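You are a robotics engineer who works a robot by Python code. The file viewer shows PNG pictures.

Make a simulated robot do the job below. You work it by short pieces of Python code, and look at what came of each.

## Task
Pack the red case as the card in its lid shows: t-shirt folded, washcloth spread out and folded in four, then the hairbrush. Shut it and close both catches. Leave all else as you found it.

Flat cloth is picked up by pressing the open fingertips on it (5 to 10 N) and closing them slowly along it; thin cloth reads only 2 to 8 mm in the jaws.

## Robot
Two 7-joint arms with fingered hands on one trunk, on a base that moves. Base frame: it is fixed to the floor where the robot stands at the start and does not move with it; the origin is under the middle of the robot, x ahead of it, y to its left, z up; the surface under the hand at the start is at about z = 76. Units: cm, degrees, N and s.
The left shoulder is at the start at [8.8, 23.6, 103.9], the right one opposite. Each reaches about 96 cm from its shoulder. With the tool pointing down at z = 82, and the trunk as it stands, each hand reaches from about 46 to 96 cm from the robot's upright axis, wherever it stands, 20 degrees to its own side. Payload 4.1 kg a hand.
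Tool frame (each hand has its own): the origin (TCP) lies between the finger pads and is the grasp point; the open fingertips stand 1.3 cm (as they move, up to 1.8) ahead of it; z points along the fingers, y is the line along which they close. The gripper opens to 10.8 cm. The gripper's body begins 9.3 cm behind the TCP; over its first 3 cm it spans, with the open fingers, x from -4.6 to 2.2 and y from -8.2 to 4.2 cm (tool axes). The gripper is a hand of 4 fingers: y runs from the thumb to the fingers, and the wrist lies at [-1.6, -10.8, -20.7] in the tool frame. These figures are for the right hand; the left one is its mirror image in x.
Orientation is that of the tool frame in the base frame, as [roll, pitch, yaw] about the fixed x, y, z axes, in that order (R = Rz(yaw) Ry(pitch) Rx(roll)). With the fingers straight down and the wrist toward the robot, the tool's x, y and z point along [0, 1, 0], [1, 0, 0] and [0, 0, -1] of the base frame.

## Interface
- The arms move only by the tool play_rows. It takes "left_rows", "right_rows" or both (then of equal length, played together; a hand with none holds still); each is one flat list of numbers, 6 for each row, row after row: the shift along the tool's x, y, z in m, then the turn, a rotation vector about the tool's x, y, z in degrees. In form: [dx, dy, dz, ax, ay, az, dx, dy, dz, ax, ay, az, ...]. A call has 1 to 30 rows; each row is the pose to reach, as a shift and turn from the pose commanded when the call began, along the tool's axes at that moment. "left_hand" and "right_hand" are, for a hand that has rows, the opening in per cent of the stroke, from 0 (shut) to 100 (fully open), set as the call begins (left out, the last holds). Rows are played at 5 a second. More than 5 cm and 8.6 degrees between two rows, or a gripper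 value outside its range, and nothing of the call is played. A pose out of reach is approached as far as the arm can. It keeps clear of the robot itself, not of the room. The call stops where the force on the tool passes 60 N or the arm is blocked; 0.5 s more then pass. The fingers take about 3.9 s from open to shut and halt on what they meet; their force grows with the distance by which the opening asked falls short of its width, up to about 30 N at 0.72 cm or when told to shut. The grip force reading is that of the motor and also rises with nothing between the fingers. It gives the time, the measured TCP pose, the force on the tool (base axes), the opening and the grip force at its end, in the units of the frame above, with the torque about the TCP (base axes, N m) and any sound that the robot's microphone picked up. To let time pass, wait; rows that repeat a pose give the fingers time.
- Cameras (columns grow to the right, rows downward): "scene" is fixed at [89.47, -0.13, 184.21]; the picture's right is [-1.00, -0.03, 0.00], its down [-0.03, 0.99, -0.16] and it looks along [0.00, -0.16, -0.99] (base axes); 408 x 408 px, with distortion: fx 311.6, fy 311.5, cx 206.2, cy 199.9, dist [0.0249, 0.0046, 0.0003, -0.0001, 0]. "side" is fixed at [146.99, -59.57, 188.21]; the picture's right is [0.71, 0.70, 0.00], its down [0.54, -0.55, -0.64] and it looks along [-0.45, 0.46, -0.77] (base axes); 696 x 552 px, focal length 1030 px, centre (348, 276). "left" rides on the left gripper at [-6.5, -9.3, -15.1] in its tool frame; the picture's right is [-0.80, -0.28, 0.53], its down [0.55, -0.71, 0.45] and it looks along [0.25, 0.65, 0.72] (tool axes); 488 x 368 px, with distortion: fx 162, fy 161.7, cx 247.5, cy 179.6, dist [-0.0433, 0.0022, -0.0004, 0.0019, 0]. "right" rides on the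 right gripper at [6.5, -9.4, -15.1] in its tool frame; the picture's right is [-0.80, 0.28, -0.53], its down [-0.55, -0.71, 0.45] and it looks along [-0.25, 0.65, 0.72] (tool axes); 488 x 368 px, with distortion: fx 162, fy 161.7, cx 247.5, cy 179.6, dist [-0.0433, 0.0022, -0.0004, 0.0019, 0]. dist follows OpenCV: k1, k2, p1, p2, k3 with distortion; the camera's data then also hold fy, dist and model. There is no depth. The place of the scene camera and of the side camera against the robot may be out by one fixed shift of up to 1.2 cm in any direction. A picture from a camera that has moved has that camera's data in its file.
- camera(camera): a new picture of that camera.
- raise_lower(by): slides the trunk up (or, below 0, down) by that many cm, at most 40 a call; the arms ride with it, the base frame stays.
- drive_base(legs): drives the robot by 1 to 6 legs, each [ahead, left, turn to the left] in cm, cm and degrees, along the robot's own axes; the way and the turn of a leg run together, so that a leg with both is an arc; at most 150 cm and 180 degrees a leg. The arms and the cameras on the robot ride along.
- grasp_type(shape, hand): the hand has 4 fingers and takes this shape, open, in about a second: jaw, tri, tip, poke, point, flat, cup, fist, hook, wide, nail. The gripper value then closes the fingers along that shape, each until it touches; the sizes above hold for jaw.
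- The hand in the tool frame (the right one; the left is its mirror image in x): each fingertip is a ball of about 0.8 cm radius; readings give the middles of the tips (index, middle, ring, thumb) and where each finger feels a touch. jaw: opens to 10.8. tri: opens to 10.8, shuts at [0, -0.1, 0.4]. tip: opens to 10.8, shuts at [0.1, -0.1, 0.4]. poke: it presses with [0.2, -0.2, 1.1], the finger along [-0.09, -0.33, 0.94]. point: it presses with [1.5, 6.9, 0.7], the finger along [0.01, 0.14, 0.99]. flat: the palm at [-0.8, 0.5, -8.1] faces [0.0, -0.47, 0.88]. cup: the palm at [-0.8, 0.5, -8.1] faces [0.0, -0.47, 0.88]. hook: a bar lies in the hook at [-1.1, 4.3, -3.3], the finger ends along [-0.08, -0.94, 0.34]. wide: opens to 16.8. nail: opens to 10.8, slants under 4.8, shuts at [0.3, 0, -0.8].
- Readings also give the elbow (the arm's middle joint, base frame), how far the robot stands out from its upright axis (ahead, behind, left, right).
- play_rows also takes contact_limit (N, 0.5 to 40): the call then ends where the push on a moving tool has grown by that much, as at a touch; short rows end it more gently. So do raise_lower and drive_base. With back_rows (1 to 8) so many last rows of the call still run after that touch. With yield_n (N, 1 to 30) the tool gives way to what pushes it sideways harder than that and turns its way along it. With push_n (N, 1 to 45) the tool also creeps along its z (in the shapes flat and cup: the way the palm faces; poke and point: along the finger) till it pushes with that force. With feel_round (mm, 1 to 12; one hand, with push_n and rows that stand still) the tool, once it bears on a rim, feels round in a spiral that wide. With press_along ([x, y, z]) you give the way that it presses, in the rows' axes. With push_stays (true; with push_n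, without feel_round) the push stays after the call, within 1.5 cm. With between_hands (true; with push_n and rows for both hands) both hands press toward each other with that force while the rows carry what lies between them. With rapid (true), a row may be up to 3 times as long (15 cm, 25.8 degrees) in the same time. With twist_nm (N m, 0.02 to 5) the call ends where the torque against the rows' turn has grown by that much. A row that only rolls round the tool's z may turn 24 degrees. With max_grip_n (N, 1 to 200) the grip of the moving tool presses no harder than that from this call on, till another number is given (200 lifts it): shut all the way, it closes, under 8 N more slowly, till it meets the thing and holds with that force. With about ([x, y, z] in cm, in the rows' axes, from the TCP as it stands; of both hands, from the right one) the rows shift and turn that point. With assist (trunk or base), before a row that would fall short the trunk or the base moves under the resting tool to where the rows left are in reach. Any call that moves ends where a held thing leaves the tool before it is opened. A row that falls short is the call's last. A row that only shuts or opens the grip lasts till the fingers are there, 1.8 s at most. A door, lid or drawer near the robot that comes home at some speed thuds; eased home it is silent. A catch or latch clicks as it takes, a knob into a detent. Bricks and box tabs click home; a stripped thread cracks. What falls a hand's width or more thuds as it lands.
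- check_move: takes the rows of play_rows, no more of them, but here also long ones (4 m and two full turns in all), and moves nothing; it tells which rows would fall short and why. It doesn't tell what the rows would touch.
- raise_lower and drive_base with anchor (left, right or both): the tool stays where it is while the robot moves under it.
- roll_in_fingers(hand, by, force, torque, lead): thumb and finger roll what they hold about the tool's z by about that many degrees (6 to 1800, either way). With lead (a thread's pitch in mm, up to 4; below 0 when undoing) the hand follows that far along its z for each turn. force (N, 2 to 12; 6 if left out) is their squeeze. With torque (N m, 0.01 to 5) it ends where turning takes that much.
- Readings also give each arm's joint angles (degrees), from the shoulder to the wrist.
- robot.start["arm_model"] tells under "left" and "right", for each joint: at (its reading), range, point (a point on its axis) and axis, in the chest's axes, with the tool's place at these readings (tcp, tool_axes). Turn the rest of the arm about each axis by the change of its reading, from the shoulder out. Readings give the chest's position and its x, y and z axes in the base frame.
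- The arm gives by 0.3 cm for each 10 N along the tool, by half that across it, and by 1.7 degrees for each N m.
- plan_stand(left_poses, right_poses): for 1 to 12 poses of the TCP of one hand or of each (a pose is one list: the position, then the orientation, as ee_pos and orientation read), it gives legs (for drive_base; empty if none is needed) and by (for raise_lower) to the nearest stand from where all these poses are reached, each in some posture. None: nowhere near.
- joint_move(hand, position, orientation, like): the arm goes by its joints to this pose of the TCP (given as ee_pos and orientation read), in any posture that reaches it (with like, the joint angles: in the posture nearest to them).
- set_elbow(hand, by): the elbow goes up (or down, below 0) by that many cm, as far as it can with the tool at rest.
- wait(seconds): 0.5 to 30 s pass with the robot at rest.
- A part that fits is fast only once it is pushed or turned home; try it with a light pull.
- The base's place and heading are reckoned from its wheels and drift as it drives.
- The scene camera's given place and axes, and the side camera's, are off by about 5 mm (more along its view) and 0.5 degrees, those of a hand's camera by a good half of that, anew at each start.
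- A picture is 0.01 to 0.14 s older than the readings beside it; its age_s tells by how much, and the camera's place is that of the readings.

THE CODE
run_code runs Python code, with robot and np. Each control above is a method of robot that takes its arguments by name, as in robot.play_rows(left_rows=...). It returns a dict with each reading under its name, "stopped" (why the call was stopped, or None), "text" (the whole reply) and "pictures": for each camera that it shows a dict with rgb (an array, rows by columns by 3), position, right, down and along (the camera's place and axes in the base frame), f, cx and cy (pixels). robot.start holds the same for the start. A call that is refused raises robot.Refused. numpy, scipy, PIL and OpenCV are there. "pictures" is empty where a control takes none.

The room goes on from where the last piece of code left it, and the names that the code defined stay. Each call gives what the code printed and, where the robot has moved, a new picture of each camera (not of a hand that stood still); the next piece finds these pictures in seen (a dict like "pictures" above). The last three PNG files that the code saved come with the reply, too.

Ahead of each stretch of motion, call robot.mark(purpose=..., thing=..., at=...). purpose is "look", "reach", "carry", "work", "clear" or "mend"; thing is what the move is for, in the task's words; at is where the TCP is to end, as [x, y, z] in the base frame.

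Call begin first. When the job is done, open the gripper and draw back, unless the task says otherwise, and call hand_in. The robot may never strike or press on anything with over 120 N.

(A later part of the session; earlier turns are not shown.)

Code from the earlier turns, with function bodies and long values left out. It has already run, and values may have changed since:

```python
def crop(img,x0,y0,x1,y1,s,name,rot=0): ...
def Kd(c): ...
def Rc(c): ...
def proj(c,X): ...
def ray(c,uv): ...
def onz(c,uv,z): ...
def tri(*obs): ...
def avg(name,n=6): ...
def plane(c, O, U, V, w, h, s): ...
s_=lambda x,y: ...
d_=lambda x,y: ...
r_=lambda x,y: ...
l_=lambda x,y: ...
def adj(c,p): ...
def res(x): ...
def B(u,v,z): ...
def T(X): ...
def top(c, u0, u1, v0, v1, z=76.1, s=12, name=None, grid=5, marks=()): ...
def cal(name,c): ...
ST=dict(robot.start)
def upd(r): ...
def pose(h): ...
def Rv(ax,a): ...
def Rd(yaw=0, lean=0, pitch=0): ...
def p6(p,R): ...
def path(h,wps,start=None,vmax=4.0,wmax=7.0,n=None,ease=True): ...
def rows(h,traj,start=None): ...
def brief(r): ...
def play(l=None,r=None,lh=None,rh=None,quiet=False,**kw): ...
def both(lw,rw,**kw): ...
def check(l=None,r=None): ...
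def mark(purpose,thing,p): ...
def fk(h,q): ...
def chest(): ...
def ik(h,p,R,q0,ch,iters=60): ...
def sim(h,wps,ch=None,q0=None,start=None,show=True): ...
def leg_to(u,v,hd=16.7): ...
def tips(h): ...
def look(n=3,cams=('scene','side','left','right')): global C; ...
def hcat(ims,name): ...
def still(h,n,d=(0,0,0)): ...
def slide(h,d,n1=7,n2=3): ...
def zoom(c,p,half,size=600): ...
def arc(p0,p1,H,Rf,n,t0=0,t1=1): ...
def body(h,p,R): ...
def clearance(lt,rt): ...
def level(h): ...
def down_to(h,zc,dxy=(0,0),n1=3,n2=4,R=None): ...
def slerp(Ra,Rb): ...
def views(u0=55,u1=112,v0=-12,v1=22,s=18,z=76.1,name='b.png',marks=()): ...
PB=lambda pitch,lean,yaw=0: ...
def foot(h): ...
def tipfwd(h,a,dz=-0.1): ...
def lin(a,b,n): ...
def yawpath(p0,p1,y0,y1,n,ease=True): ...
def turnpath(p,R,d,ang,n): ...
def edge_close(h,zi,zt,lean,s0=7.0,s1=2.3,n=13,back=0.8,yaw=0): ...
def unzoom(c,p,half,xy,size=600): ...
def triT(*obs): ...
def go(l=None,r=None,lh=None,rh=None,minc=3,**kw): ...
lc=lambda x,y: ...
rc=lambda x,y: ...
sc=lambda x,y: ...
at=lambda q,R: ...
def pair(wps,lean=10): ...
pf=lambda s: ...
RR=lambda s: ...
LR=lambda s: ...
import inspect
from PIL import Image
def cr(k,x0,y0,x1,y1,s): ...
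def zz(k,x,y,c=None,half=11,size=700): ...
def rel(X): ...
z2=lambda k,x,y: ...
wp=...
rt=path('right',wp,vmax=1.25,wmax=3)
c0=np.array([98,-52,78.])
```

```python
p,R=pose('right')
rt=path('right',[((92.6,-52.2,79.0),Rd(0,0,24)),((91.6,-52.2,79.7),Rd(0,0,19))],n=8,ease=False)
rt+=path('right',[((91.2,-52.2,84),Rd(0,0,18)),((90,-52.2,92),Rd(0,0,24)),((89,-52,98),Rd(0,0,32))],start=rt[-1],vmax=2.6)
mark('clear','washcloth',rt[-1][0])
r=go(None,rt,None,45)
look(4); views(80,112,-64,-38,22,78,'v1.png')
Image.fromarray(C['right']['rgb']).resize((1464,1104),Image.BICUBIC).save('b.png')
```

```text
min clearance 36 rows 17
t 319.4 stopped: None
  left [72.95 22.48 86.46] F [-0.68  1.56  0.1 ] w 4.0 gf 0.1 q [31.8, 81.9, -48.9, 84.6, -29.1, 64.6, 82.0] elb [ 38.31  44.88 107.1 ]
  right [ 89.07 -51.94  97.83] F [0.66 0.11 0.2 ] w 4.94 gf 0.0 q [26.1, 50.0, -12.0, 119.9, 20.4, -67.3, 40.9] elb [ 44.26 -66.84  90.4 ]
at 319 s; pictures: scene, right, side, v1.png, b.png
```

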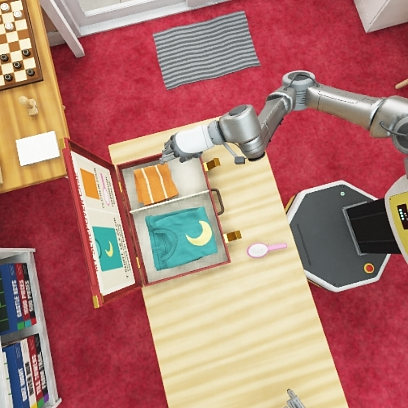

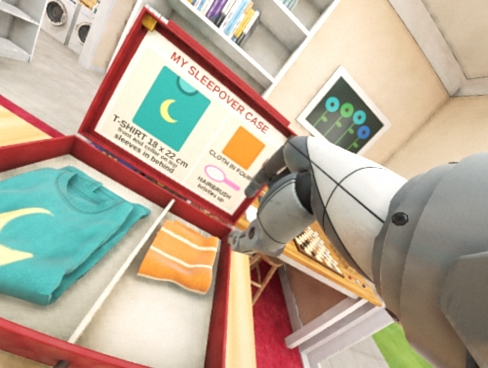

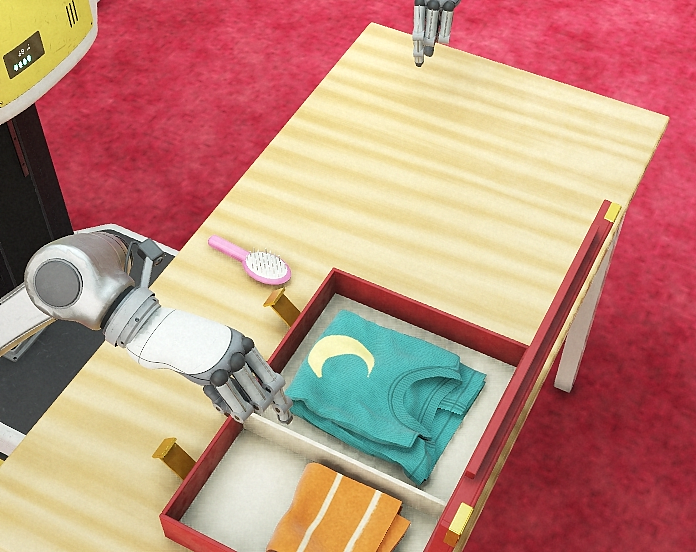

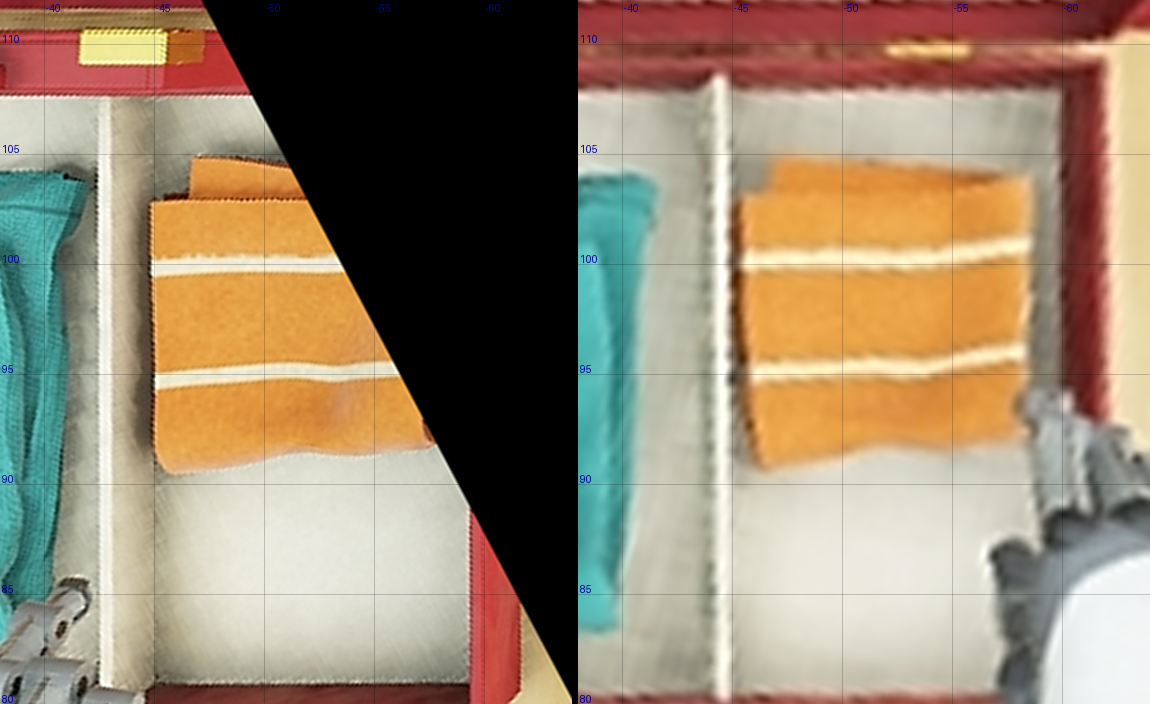

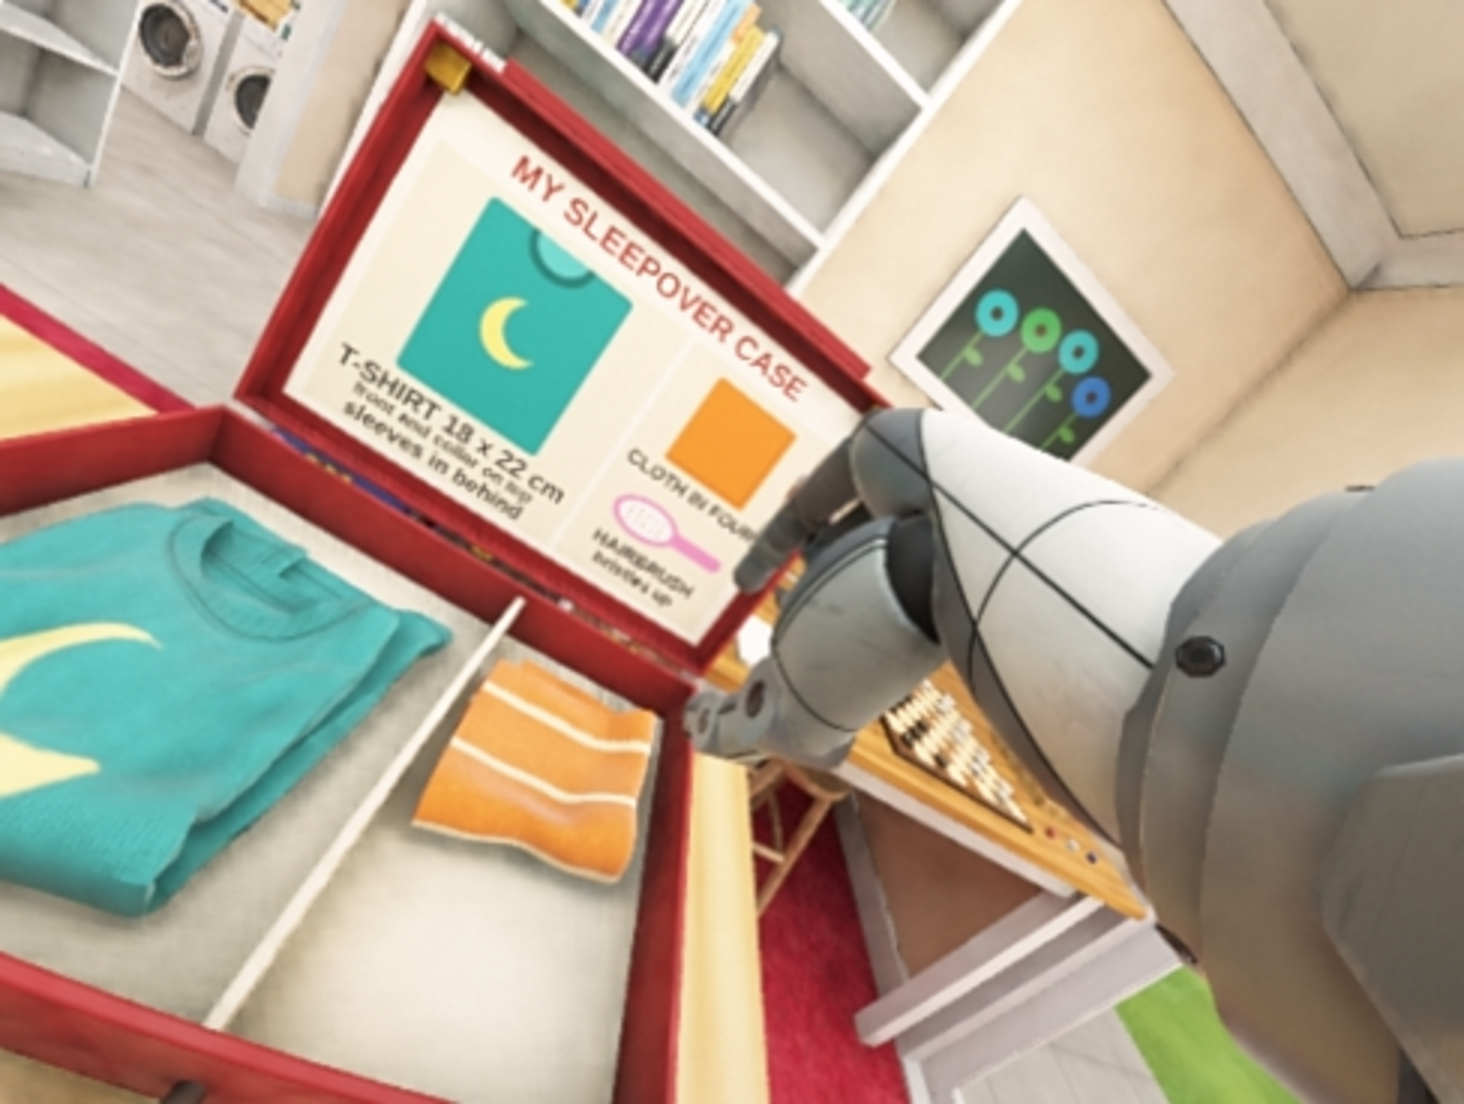

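```python
c0=np.array([98,-52,78.])
look(8)
hcat([zoom(C['right'],c0,10,700),zoom(C['side'],c0,10,700)],'a.png'); zoom(C['scene'],c0,10,700).save('b.png')
```

```text
at 319 s; pictures: a.png, b.png
```

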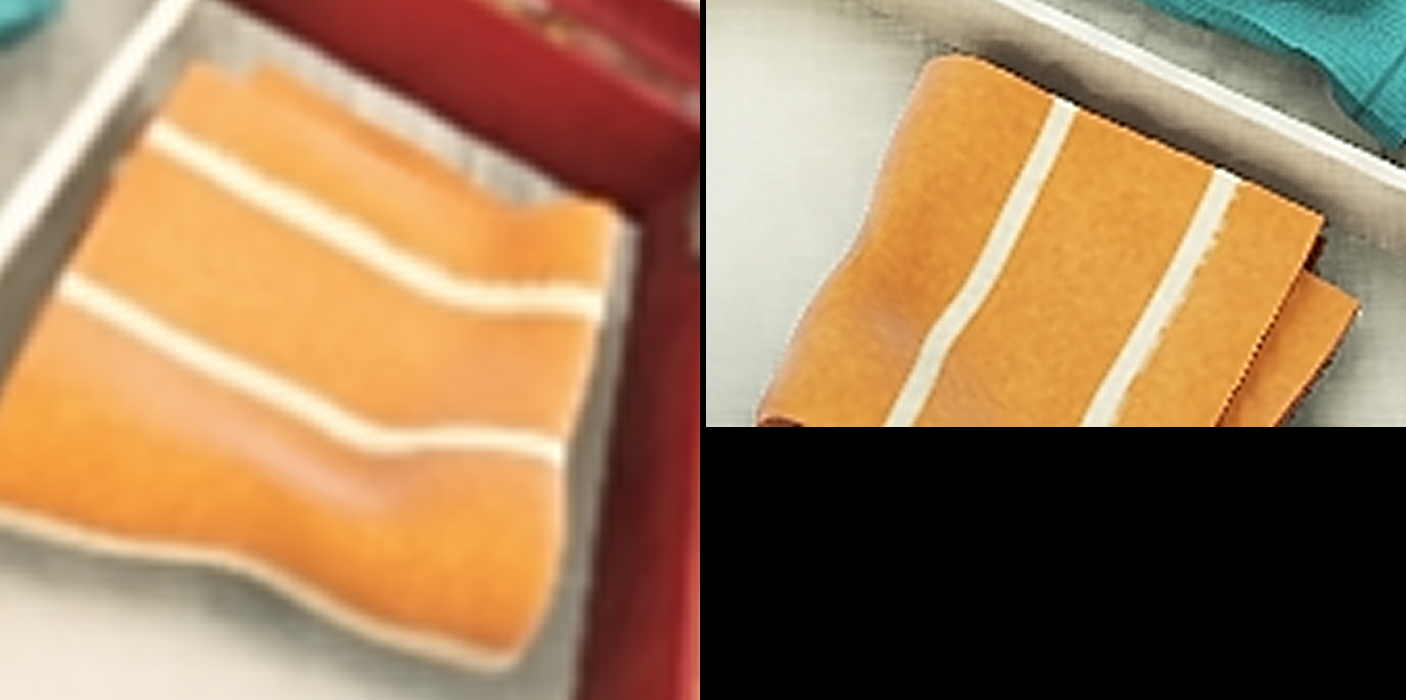

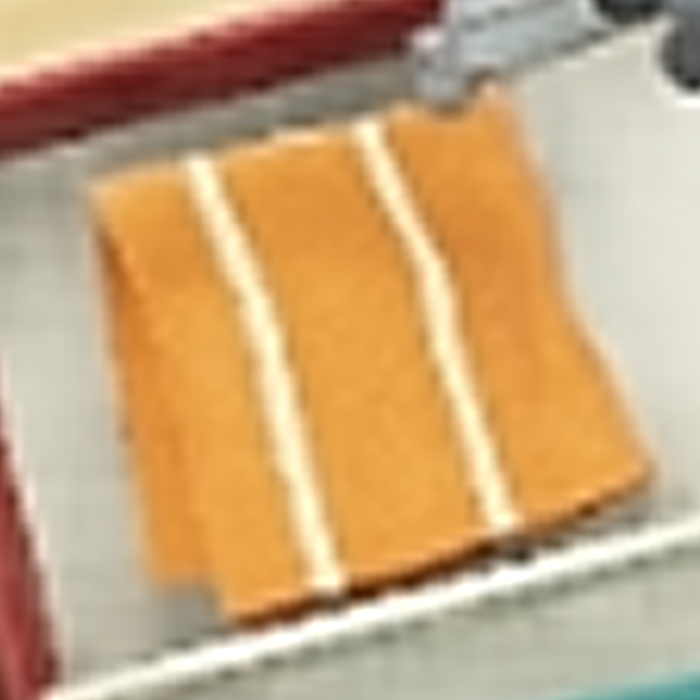

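```python
z3=lambda k,x,y: zz(k,x,y,c0,10,700)
print('top far-left',triT(z3('right',195,62),z3('side',1325-706,215),z3('scene',228,618)))
print('inner far-left',triT(z3('right',258,62),z3('side',1360-706,303),z3('scene',155,585)))
print('stripe2 left',triT(z3('right',152,130),z3('side',1228-706,172),z3('scene',328,588)))
print('stripe1 left',triT(z3('right',60,283),z3('side',1065-706,100),z3('scene',505,527)))
print('stripe2 right',triT(z3('right',600,303),z3('scene',198,158)))
print('stripe1 right',triT(z3('right',560,450),z3('scene',365,122)))
print('far right',triT(z3('right',615,210),z3('scene',92,188)))
cb=np.array([66.5,-20,77.])
hcat([zoom(C['side'],cb,9,700),zoom(C['scene'],cb,9,700)],'a.png')
zoom(C['left'],cb,10,700).save('b.png')
```

```text
top far-left (array([103. , -45.2,  79.1]), array([0.2, 0.1, 0.1]))
inner far-left (array([104.9, -46.7,  78.4]), array([0.3, 0.2, 0.2]))
stripe2 left (array([100. , -45.3,  79.2]), array([0.2, 0.2, 0.1]))
stripe1 left (array([ 94.9, -45.6,  79.4]), array([0.3, 0.1, 0.1]))
stripe2 right (array([100.5, -57.5,  80.6]), array([0.2, 0.2]))
stripe1 right (array([ 95.8, -57.3,  80.5]), array([0.3, 0.3]))
far right (array([103.4, -57.2,  81.2]), array([0.2, 0.2]))
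at 319 s; pictures: a.png, b.png
```

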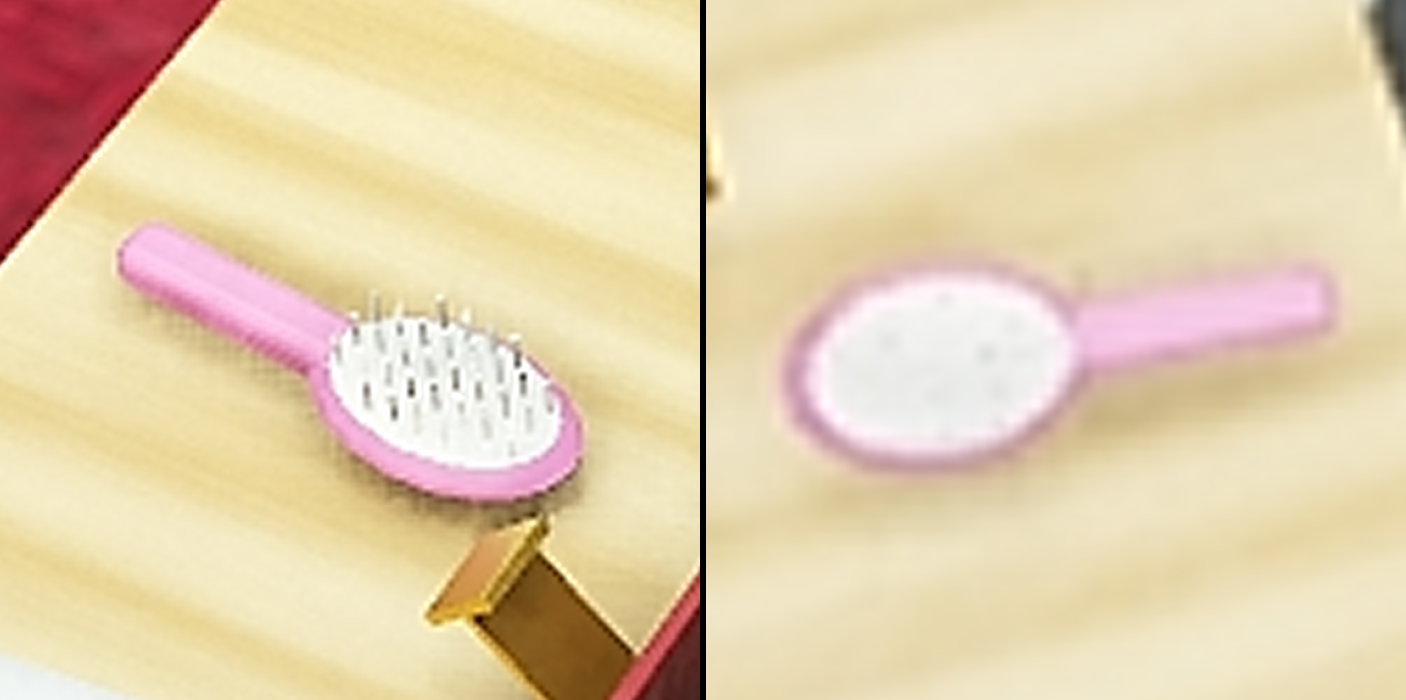

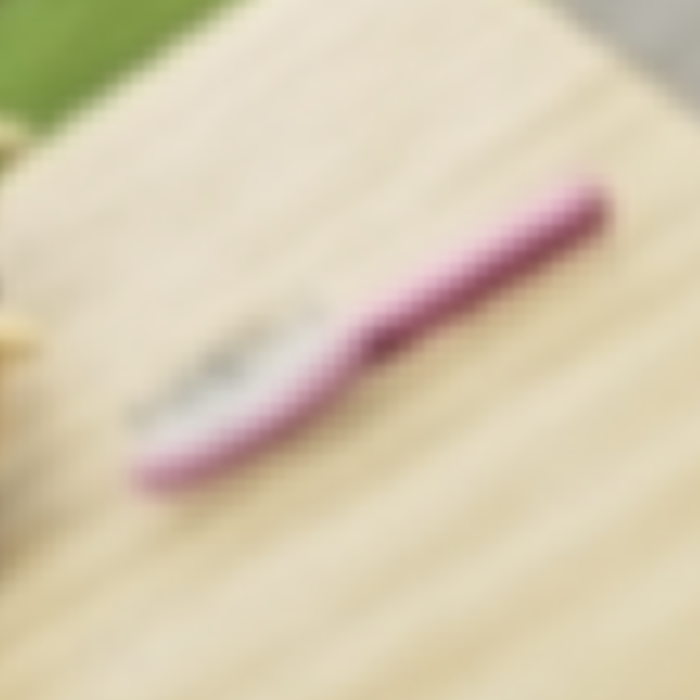

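```python
zs=lambda k,x,y: zz(k,x,y,cb,9,700); zl=lambda x,y: zz('left',x,y,cb,10,700)
print('handle end',triT(zs('side',136,250),zs('scene',1333-706,298),zl(602,203)))
print('neck',triT(zs('side',328,348),zs('scene',1082-706,342),zl(365,340)))
print('tip',triT(zs('side',572,458),zs('scene',785-706,385),zl(133,482)))
top(C['scene'],57,76,-25,-15,76.8,40,'b.png',grid=1)
hcat([zoom(C['side'],(76.5,-27,79.5),5.5,700),zoom(C['side'],(76.5,-53.5,79.5),5.5,700)],'a.png')
hcat([zoom(C['scene'],(76.5,-27,79.5),5.5,700),zoom(C['scene'],(76.5,-53.5,79.5),5.5,700),zoom(C['left'],(76.5,-27,79.5),7,700)],'c.png')
```

```text
handle end (array([ 59.5, -19.5,  76.8]), array([0.1, 0.1, 0.1]))
neck (array([ 65.9, -20.1,  77. ]), array([0.1, 0.1, 0.1]))
tip (array([ 73.3, -20.7,  77. ]), array([0.2, 0.2, 0.1]))
at 319 s; pictures: b.png, a.png
```

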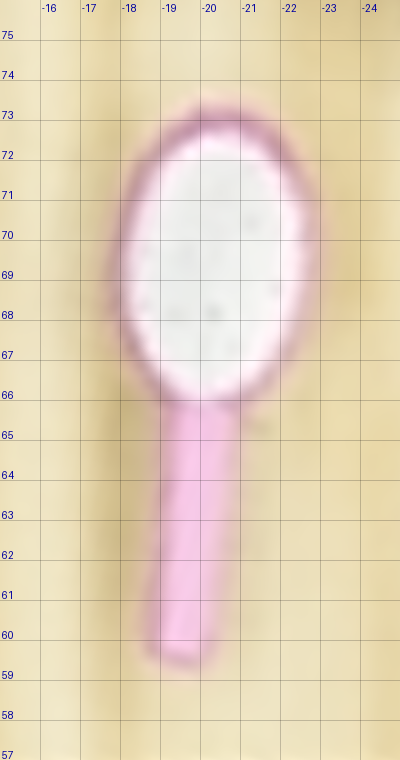

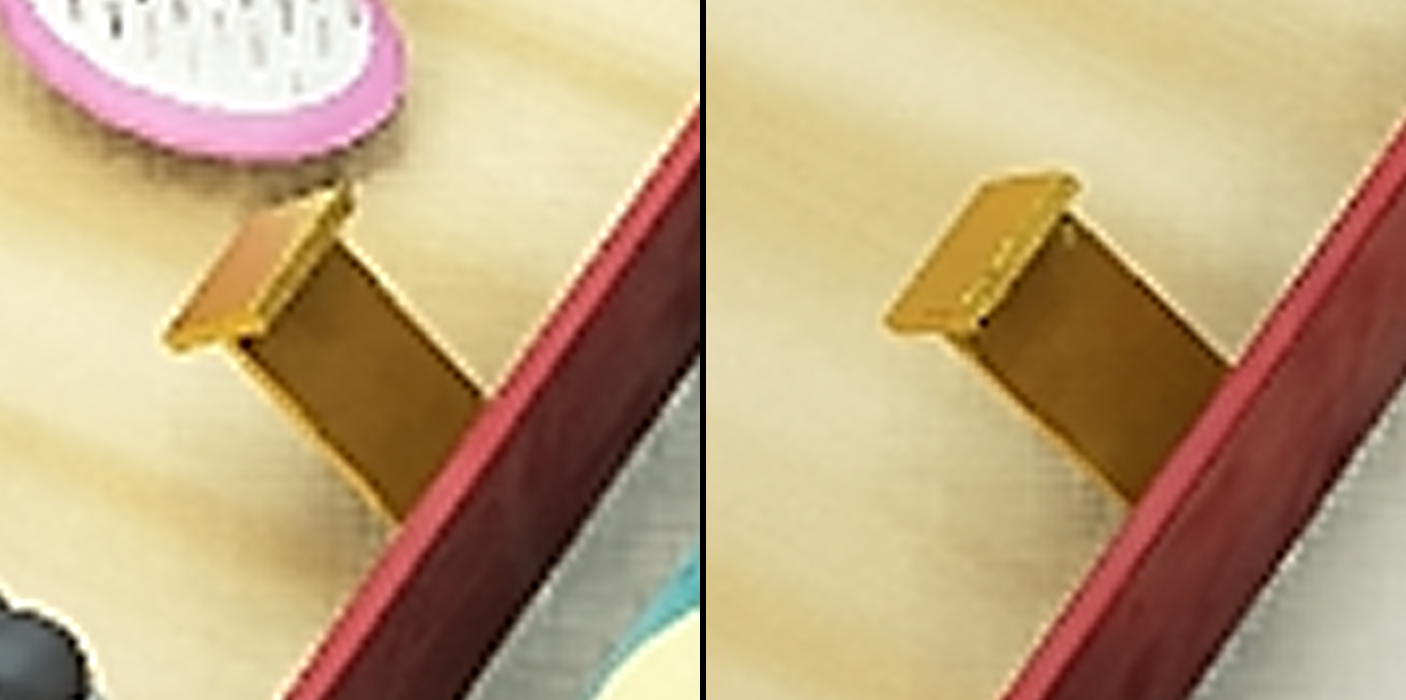

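```python
Rb=Rd(-94.5,0,0)
q,w=sim('left',[((67,0,87),Rd(-88,0,10)),((63.6,-19,83),Rb),((63.6,-19.8,77.4),Rb),((64.5,-19.8,86),Rb),((72,-18,91),Rd(-70,0,0))])
ch=chest(); ch2=(ch[0]+np.array([0,-22,0]),ch[1])
q2,w=sim('left',[((82,-52,89),Rd(-20,0,-3)),((86,-55,85),Rd(0,0,-5)),((86,-55,77.9),Rd(0,0,-5))],ch=ch2,q0=q)
```

```text
left [67  0 87] err 0.00 margin 34 [ 55.  72. -65. 110. -59.  46. 122.] elb [ 48.  41. 108.] wr [ 68.  14. 105.]
left [ 63.6 -19.   83. ] err 0.01 margin 16 [ 77.  44. -82. 107. -83.  43. 156.] elb [ 63.  24. 109.] wr [ 66.  -8. 104.]
left [ 63.6 -19.8  77.4] err 0.01 margin 16 [ 73.  40. -85. 103. -87.  40. 155.] elb [ 63.  23. 106.] wr [66. -9. 98.]
left [ 64.5 -19.8  86. ] err 0.01 margin 16 [ 80.  44. -82. 106. -79.  44. 156.] elb [ 63.  23. 112.] wr [ 67.  -9. 107.]
left [ 72 -18  91] err 0.26 margin 2 [ 108.   47. -113.  104.  -62.   21.  170.] elb [ 61.  20. 128.] wr [ 70.  -7. 112.]
left [ 82 -52  89] err 0.02 margin 2 [ 135.    5. -145.   98.   61.  -10.  128.] elb [ 55. -31. 135.] wr [ 73. -47. 110.]
left [ 86 -55  85] err 0.02 margin 4 [ 125.   -2. -134.   80.  100.  -32.  104.] elb [ 58. -34. 127.] wr [ 77. -53. 107.]
left [ 86.  -55.   77.9] err 0.01 margin 13 [ 115.   -3. -134.   77.   88.  -34.  112.] elb [ 60. -33. 122.] wr [ 77. -53.  99.]
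at 319 s; pictures: none, as the robot has not moved
```

```python
ch=chest(); q0=np.array(ST['left_joint angles'])
pt=np.array([63.6,-19.3,84.5])
for seed in ([65,42,-70,108,95,-48,-15],[55,45,-60,110,90,-55,-10],[50,40,-55,112,80,-55,-10]):
    q,e,J=ik('left',pt,Rb,np.array(seed,float),ch,60); print(q.round(0),round(e,2),J[3].round(0))
qt,e,J=ik('left',pt,Rb,np.array([55,45,-60,110,90,-55,-10.]),ch,60)
for s in np.linspace(0,1,9):
    x,Rx,Jx,_=fk('left',q0+(qt-q0)*s); print(round(s,2),(ch[1]@x+ch[0]).round(0),(ch[1]@Rx)[:,2].round(2))
q,w=sim('left',[((63.6,-19.8,77.4),Rb),((64.5,-19.8,86),Rb),((72,-18,91),Rd(-70,0,0))],q0=qt)
q2,w=sim('left',[((82,-52,89),Rd(-20,0,-3)),((86,-55,85),Rd(0,0,-5)),((86,-55,77.9),Rd(0,0,-5))],ch=ch2,q0=q)
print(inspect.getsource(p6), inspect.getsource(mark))
```

```text
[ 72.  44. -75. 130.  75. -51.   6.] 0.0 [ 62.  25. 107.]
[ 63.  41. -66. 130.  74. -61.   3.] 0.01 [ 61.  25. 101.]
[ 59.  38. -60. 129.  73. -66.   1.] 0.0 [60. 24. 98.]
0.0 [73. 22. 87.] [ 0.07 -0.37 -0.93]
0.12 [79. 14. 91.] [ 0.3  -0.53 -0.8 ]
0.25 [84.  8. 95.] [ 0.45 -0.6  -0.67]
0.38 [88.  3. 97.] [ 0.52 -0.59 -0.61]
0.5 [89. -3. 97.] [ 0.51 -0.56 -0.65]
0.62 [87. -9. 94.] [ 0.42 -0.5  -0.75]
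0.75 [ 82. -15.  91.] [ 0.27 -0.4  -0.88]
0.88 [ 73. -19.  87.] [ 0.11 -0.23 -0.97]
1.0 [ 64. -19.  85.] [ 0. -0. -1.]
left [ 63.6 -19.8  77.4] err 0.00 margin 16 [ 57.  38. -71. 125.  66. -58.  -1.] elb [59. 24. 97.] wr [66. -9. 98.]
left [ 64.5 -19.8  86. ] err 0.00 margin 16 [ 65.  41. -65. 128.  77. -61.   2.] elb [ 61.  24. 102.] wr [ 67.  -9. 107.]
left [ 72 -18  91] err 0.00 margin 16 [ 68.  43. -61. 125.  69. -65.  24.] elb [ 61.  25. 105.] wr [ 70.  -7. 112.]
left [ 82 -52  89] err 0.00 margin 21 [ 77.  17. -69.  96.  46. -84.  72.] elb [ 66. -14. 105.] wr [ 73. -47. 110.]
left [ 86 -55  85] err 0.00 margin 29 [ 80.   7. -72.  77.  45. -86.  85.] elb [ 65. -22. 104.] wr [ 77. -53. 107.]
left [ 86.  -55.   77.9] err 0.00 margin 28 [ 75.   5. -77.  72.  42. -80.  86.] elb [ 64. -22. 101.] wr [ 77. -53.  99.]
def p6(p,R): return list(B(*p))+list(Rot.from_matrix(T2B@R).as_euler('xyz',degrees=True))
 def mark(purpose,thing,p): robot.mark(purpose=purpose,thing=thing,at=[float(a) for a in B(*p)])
at 319 s; pictures: none, as the robot has not moved
```

```python
print('A: yaw -94 -> 0')
q,w=sim('right',[((76,-36,92),Rd(-45,0,15)),((63.6,-19.8,84),Rb),((63.6,-19.8,77.4),Rb),((64.5,-19.8,87),Rb),((76,-40,90),Rd(-45,0,0)),((86,-55,85),Rd(0,0,-5)),((86,-55,77.9),Rd(0,0,-5))])
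print('B: yaw 85 -> 180')
Rb2=Rd(85.5,0,0)
q,w=sim('right',[((76,-36,92),Rd(45,0,15)),((63.6,-19.8,84),Rb2),((63.6,-19.8,77.4),Rb2),((64.5,-19.8,87),Rb2),((76,-40,90),Rd(135,0,0)),((86,-55,85),Rd(180,0,0)),((86,-55,77.9),Rd(180,0,0))])
```

```text
A: yaw -94 -> 0
right [ 76 -36  92] err 2.14 margin 2 [  32.  -10.  -13.  116.  -53. -113.   34.] elb [ 48. -30.  80.] wr [ 64. -26. 109.]
right [ 63.6 -19.8  84. ] err 20.04 margin 2 [  25.  -21.  -13.   98.  -88. -113.   74.] elb [ 42. -24.  79.] wr [ 66. -16. 101.]
right [ 63.6 -19.8  77.4] err 17.89 margin 2 [  15.  -21.  -18.   95.  -77. -113.   86.] elb [ 37. -24.  77.] wr [ 65. -15.  94.]
right [ 64.5 -19.8  87. ] err 21.85 margin 2 [  32.  -21.   -8.   97.  -92. -113.   69.] elb [ 45. -23.  81.] wr [ 68. -17. 105.]
right [ 76 -40  90] err 18.38 margin 2 [  40.  -18.   10.  114.  -52. -112.   19.] elb [ 50. -25.  84.] wr [ 67. -33. 111.]
right [ 86 -55  85] err 0.00 margin 4 [  46.    4.   33.   95.   -6. -106.  -21.] elb [ 57. -39.  86.] wr [ 77. -57. 107.]
right [ 86.  -55.   77.9] err 0.00 margin 13 [ 40.   1.  33.  93.  -5. -98. -22.] elb [ 54. -38.  83.] wr [ 77. -57.  99.]
B: yaw 85 -> 180
right [ 76 -36  92] err 0.00 margin 11 [ 28.  60. -21. 133.  62. -62.  17.] elb [ 43. -70.  96.] wr [ 66. -48. 109.]
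right [ 63.6 -19.8  84. ] err 0.00 margin 6 [ 44.  45. -47. 137.  70. -74.   2.] elb [ 53. -61.  94.] wr [ 64. -31. 105.]
right [ 63.6 -19.8  77.4] err 0.00 margin 9 [ 38.  44. -52. 133.  63. -70.  -4.] elb [ 51. -61.  90.] wr [ 64. -31.  98.]
right [ 64.5 -19.8  87. ] err 0.00 margin 7 [ 48.  46. -45. 137.  75. -75.   3.] elb [ 55. -61.  96.] wr [ 65. -31. 108.]
right [ 76 -40  90] err 0.00 margin 11 [  60.   57.  -42.   96.  119. -102.  -79.] elb [ 56. -65. 106.] wr [ 85. -47. 111.]
right [ 86 -55  85] err 0.02 margin 2 [  83.   45.  -90.   48.  116. -113. -161.] elb [ 63. -54. 113.] wr [ 97. -53. 106.]
right [ 86.  -55.   77.9] err 0.01 margin 4 [  78.   40.  -91.   41.  113. -109. -165.] elb [ 64. -52. 109.] wr [ 97. -53.  99.]
at 319 s; pictures: none, as the robot has not moved
```

```python
pt=np.array([64.0,-19.0,88.5])
qt,e,J=ik('left',pt,Rb,np.array([68,44,-72,125,80,-50,0.]),ch,60); print(qt.round(0),e)
for s in np.linspace(0,1,9):
    x,Rx,Jx,_=fk('left',q0+(qt-q0)*s); print(round(s,2),(ch[1]@x+ch[0]).round(0),end=' ')
mark('reach','hairbrush',pt)
upd(robot.grasp_type(shape='tri',hand='left'))
P=p6(pt,Rb)
try:
    r=robot.joint_move(hand='left',position=[float(a) for a in P[:3]],orientation=[float(a) for a in P[3:]],like=[float(a) for a in qt]); upd(r); brief(r)
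except robot.Refused as e: print('refused',e)
print(ST['left_fingertips'])
look(3)
Image.fromarray(C['left']['rgb']).resize((1464,1104),Image.BICUBIC).save('b3.png')
```

```text
[ 74.  45. -70. 131.  81. -55.   5.] 0.0010223179156105106
0.0 [73. 22. 87.] 0.12 [79. 14. 92.] 0.25 [84.  8. 97.] 0.38 [ 87.   2. 100.] 0.5 [ 89.  -4. 101.] 0.62 [ 87. -10.  99.] 0.75 [ 82. -16.  96.] 0.88 [ 74. -19.  92.] 1.0 [ 64. -19.  89.] t 323.8 stopped: None
  left [ 64.06 -19.02  88.49] F [-0.79 -1.23 -0.5 ] w 10.5 gf 0.0 q [73.3, 45.8, -69.5, 131.5, 80.5, -54.8, 5.3] elb [ 61.73  25.85 108.3 ]
  right [ 89.09 -52.12  97.72] F [ 0.6  -0.08  2.1 ] w 4.94 gf 0.0 q [26.1, 50.1, -11.9, 119.9, 20.5, -67.3, 41.0] elb [ 44.26 -66.84  90.4 ]
[[-0.88, 5.73, 0.55], [0.92, 6.21, 0.56], [2.73, -0.68, -5.96], [0.71, -6.1, 0.13]]
at 324 s; pictures: scene, left, side, b3.png
```

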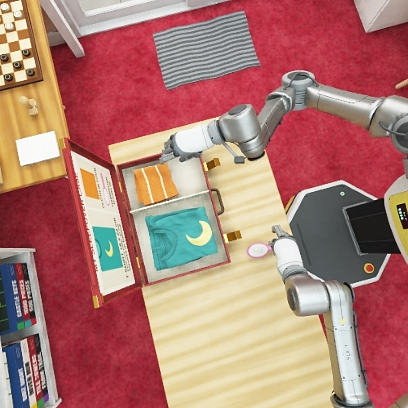

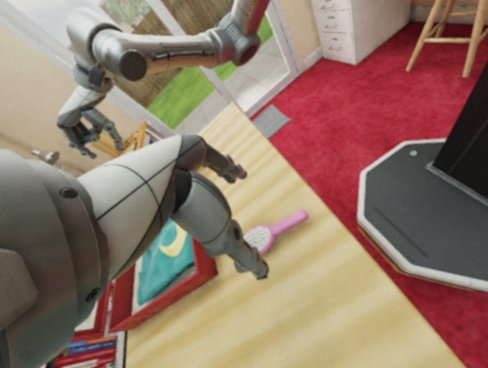

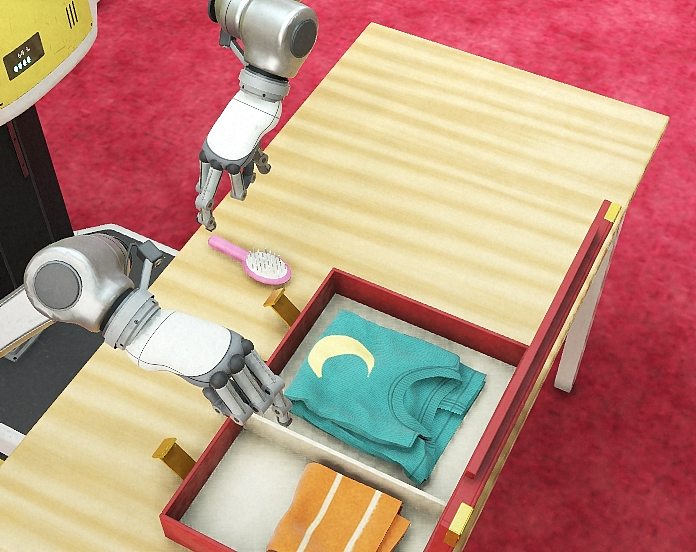

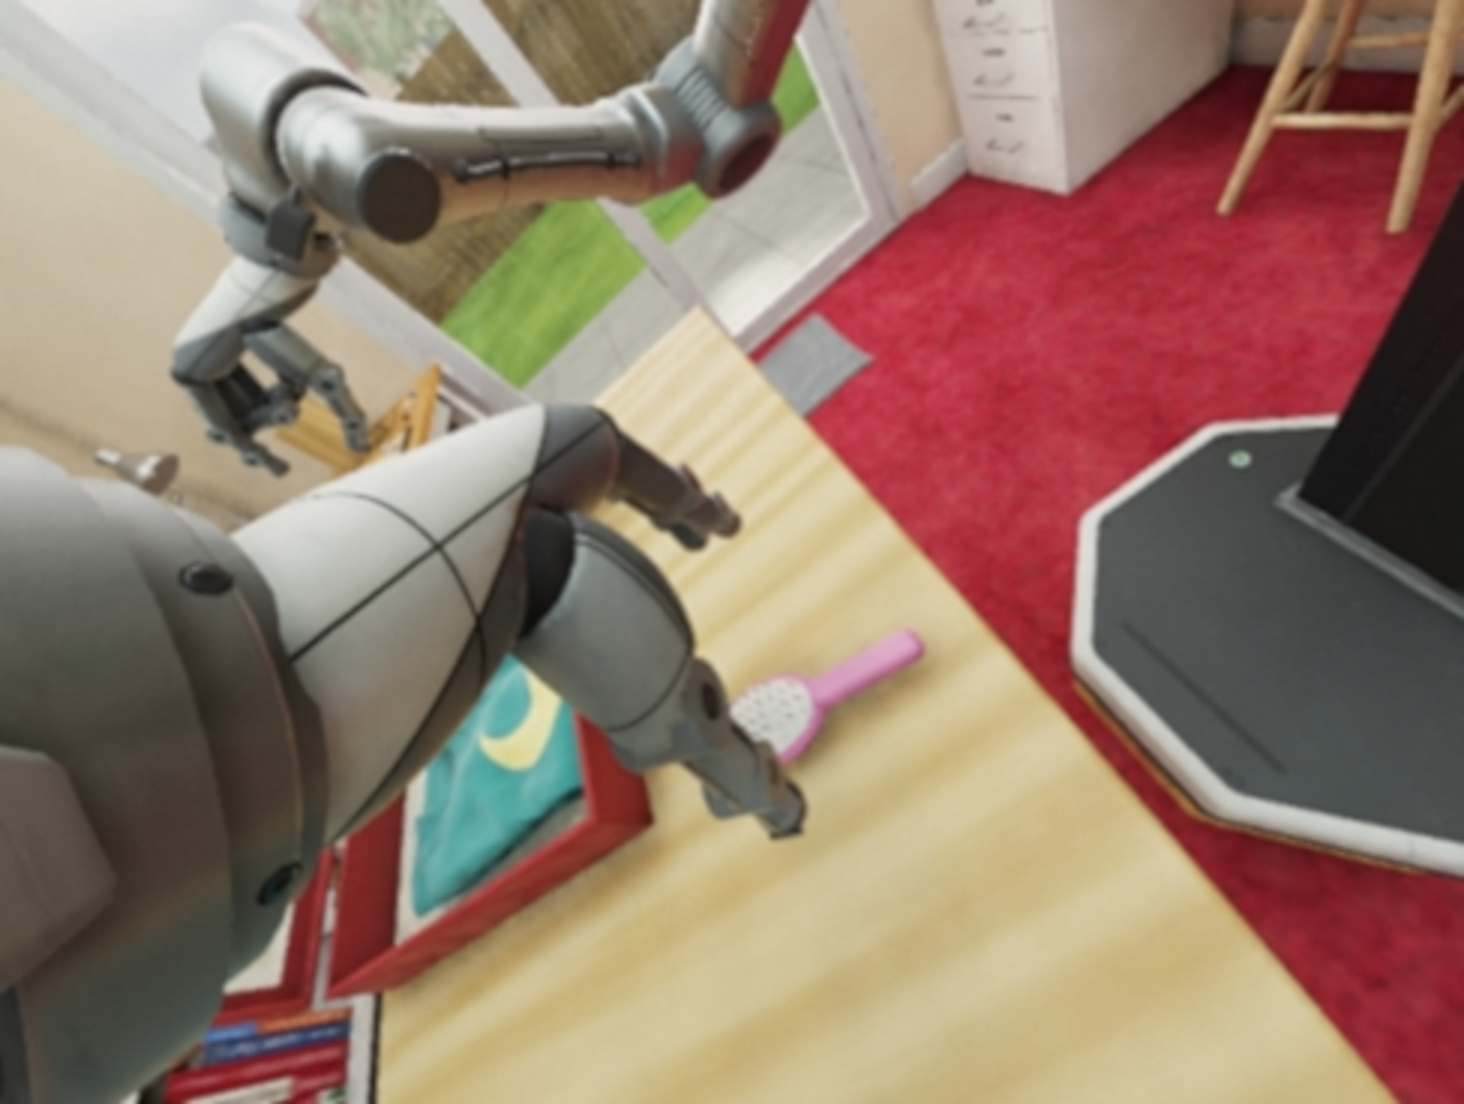

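```python
e1=T(onz(C['left'],np.array([921,644])/3,76.95)); e2=T(onz(C['left'],np.array([820,690])/3,76.95)); print(e1,e2)
tg=np.array([63.6,-19.85,77.5])
lt=path('left',[((63.7,-19.7,82),Rb),(tg,Rb)],n=11)
mark('reach','hairbrush',tg)
if abs(e1[1]+19.45)<0.7 and abs(e2[1]+20)<0.7:
    r=go(lt,None,42,None)
    print(tips('left'))
    look(3); hcat([zoom(C['left'],tg,7,700),zoom(C['side'],tg,7,700)],'a.png')
```

```text
[ 59.38 -19.49  76.95] [ 65.63 -20.53  76.95]
min clearance 22 rows 11
t 326.5 stopped: None
  left [ 63.51 -19.82  77.52] F [-0.33 -1.78  0.6 ] w 4.48 gf 0.1 q [62.9, 40.6, -77.3, 126.5, 66.0, -51.3, 3.2] elb [ 60.37  24.8  100.3 ]
  right [ 89.08 -52.12  97.72] F [ 0.48 -0.14  2.  ] w 4.94 gf 0.1 q [26.1, 50.1, -11.9, 119.9, 20.5, -67.3, 41.0] elb [ 44.26 -66.84  90.4 ]
   left_touch [None, [0.83, 4.8, -0.02], None, None]
[[ 62.37 -22.72  77.15]
 [ 64.19 -22.86  77.08]
 [ 66.3  -19.36  83.48]
 [ 64.06 -16.82  77.18]]
at 326 s; pictures: scene, left, side, a.png
```

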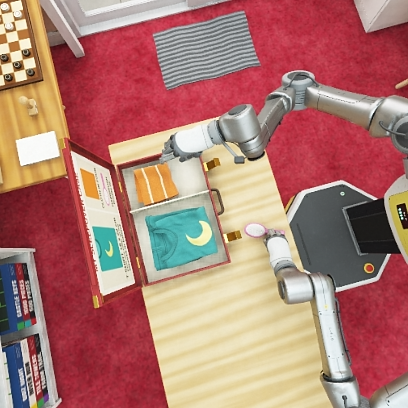

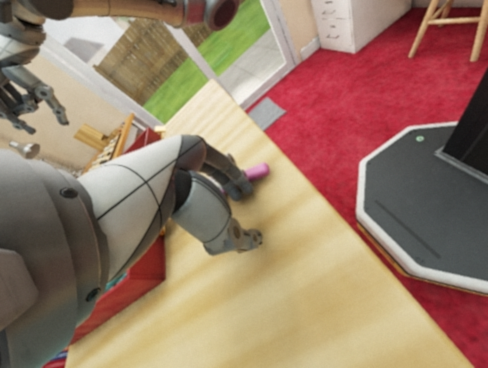

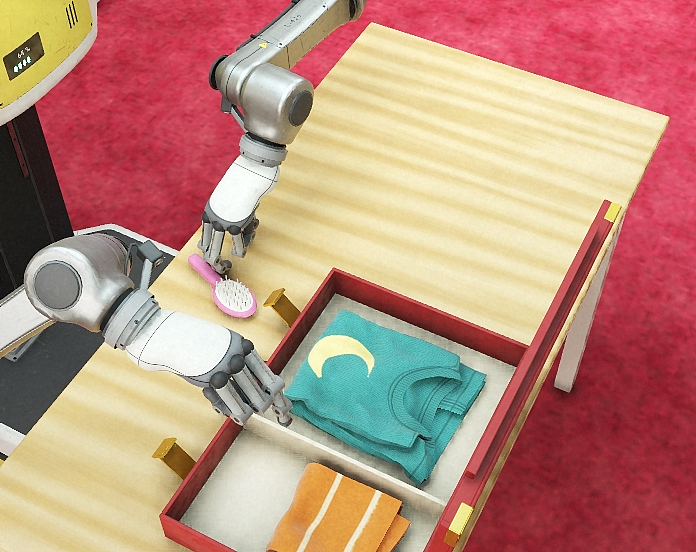

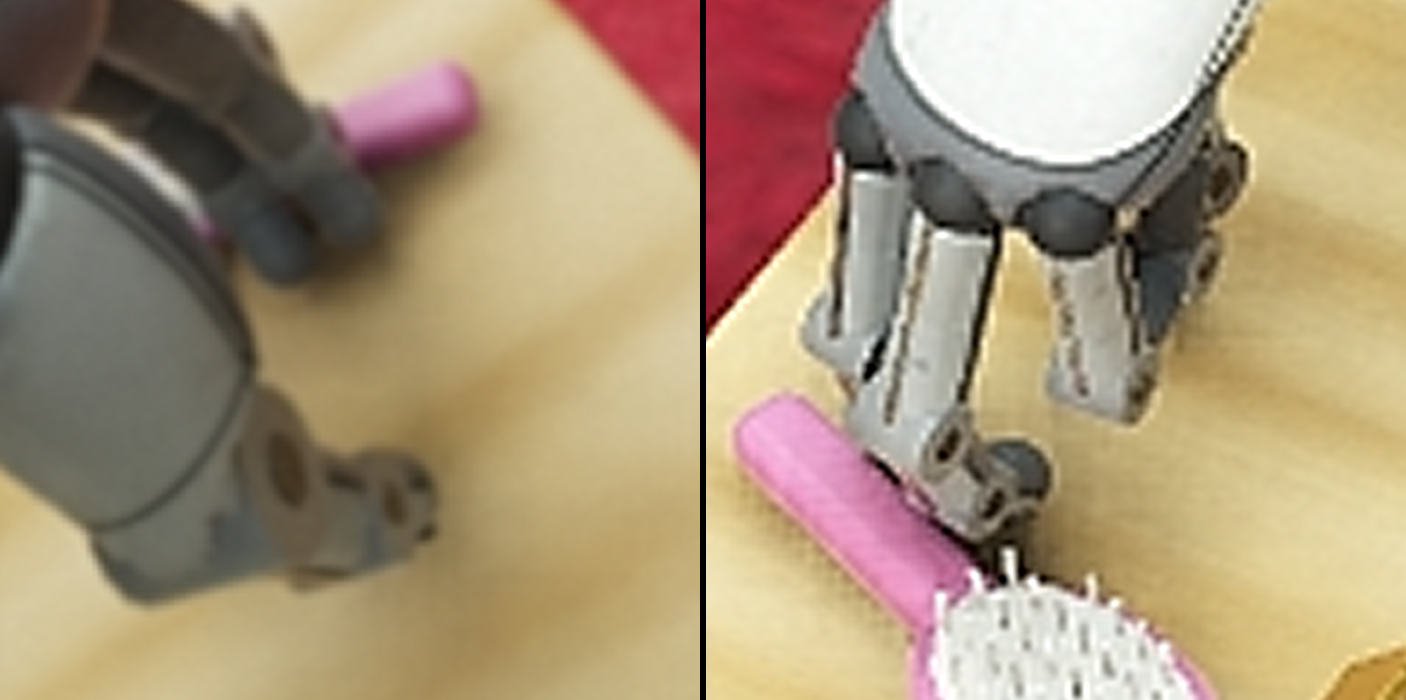

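```python
print(r['text'])
print([x[0].round(1) for x in lt])
look(6); views(55,82,-34,-12,26,76.9,'v1.png')
```

```text
time_s: 326.5
left_ee_pos: [66.53, -0.73, 77.52]
left_orientation: [180.0, 0.1, 12.1]
left_ft_force: [0.2, -1.8, 0.6]
left_wrist_torque: [0.36, 0.06, 0.02]
left_grip_width: 4.48
left_finger_force: 0.1
left_shape: tri
left_fingertips: [[-0.91, 2.99, 0.37], [0.92, 2.98, 0.44], [2.73, -0.68, -5.96], [0.3, -3.03, 0.34]]
left_touch: [-, [0.83, 4.8, -0.02], -, -]
left_joint angles: [62.9, 40.6, -77.3, 126.5, 66.0, -51.3, 3.2]
left_elbow: [50.7, 41.1, 100.3]
right_ee_pos: [100.3, -24.32, 97.72]
right_orientation: [148.6, 0.1, 106.3]
right_ft_force: [0.5, 0.0, 2.0]
right_wrist_torque: [-0.04, 0.3, 0.03]
right_grip_width: 4.94
right_finger_force: 0.1
right_shape: tip
right_fingertips: [[-0.06, 3.11, 0.5], [-0.87, -0.39, -5.11], [-2.7, -0.76, -5.98], [-0.27, -3.16, 0.31]]
right_joint angles: [26.1, 50.1, -11.9, 119.9, 20.5, -67.3, 41.0]
right_elbow: [61.6, -51.3, 90.4]
left joints allow a turn about the tool's z of: [200.0, -90.0]
trunk travel left (down, up): [-61.5, 32.5]
robot x, y, heading: [22.58, -9.63, 17.1]
stands out: [74.0, 29.0, 47.0, 60.0]
chest position: [23.07, -9.4, 110.75]
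chest axes: [[0.9562, 0.2928, -0.0038], [-0.2928, 0.9562, 0.001], [0.0039, 0.0002, 1.0]]
stops so far: 1
[array([ 64. , -19.1,  87.9]), array([ 64. , -19.2,  87.1]), array([ 63.9, -19.3,  86.1]), array([ 63.8, -19.5,  84.9]), array([ 63.8, -19.6,  83.7]), array([ 63.7, -19.7,  82.4]), array([ 63.7, -19.7,  81.1]), array([ 63.6, -19.8,  80. ]), array([ 63.6, -19.8,  78.9]), array([ 63.6, -19.8,  78.1]), array([ 63.6, -19.8,  77.5])]
at 326 s; pictures: v1.png
```

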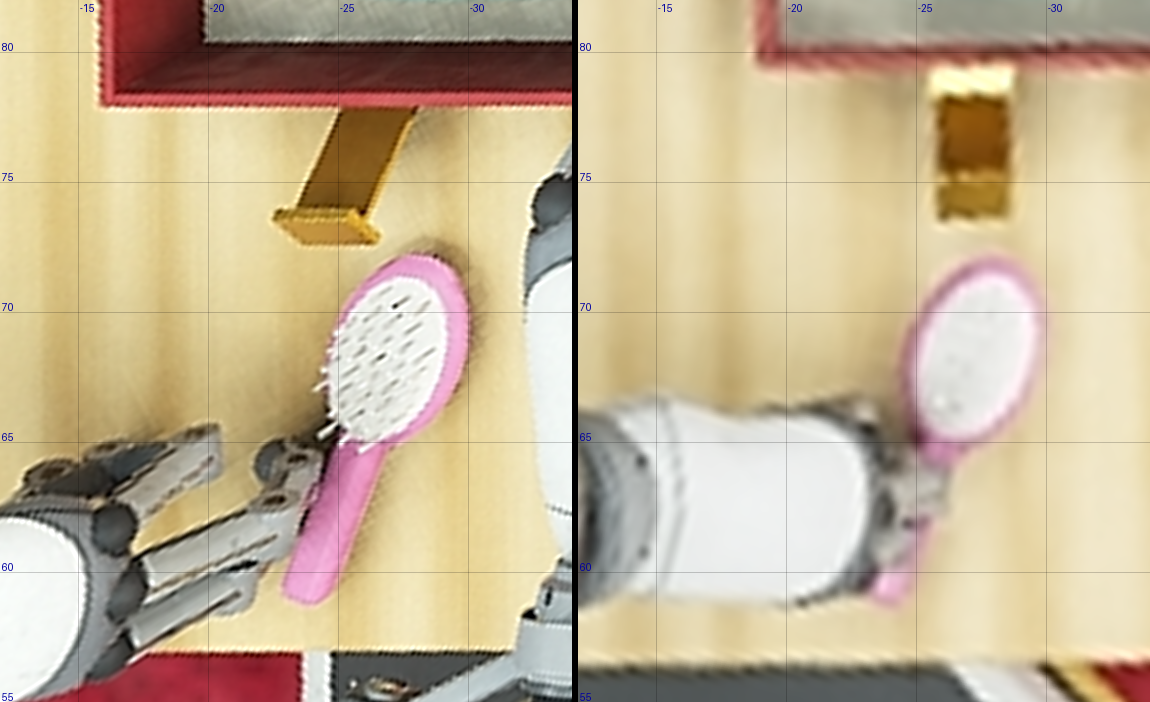

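```python
he=np.array([58.8,-23.8]); ht=np.array([72.1,-28.2]); d=(ht-he)/np.linalg.norm(ht-he); ang=np.degrees(np.arctan2(d[1],d[0])); print(ang,np.linalg.norm(ht-he))
g=he+4.15*d; Rb=Rd(-90+ang,0,0); tg=np.r_[g,77.5]; print(tg)
lt=path('left',[((63.4,-19.6,80.3),Rd(-96,0,0)),((63.1,-22.3,81.6),Rd(-102,0,0)),(np.r_[g,80.3],Rb),(tg,Rb)],vmax=1.7,wmax=4)
mark('mend','hairbrush',tg)
r=go(lt,None,None,None)
print(tips('left'))
look(3); hcat([zoom(C['left'],tg,7,700),zoom(C['side'],tg,7,700)],'a.png')
```

```text
-18.305613197199186 14.008925726121896
[ 62.74 -25.1   77.5 ]
min clearance 20 rows 9
t 328.6 stopped: None
  left [ 62.72 -25.12  77.48] F [-0.44  0.97  0.5 ] w 4.64 gf 0.0 q [68.4, 32.0, -78.2, 118.8, 78.2, -51.9, -11.5] elb [ 63.22  18.62 101.4 ]
  right [ 89.1  -52.13  97.71] F [ 0.22 -1.01  2.3 ] w 4.94 gf 0.1 q [26.1, 50.1, -12.0, 120.0, 20.5, -67.4, 41.0] elb [ 44.26 -66.84  90.4 ]
[[ 60.92 -27.68  77.1 ]
 [ 62.57 -28.3   77.03]
 [ 65.54 -25.36  83.43]
 [ 63.94 -22.33  77.15]]
at 329 s; pictures: scene, left, side, a.png
```

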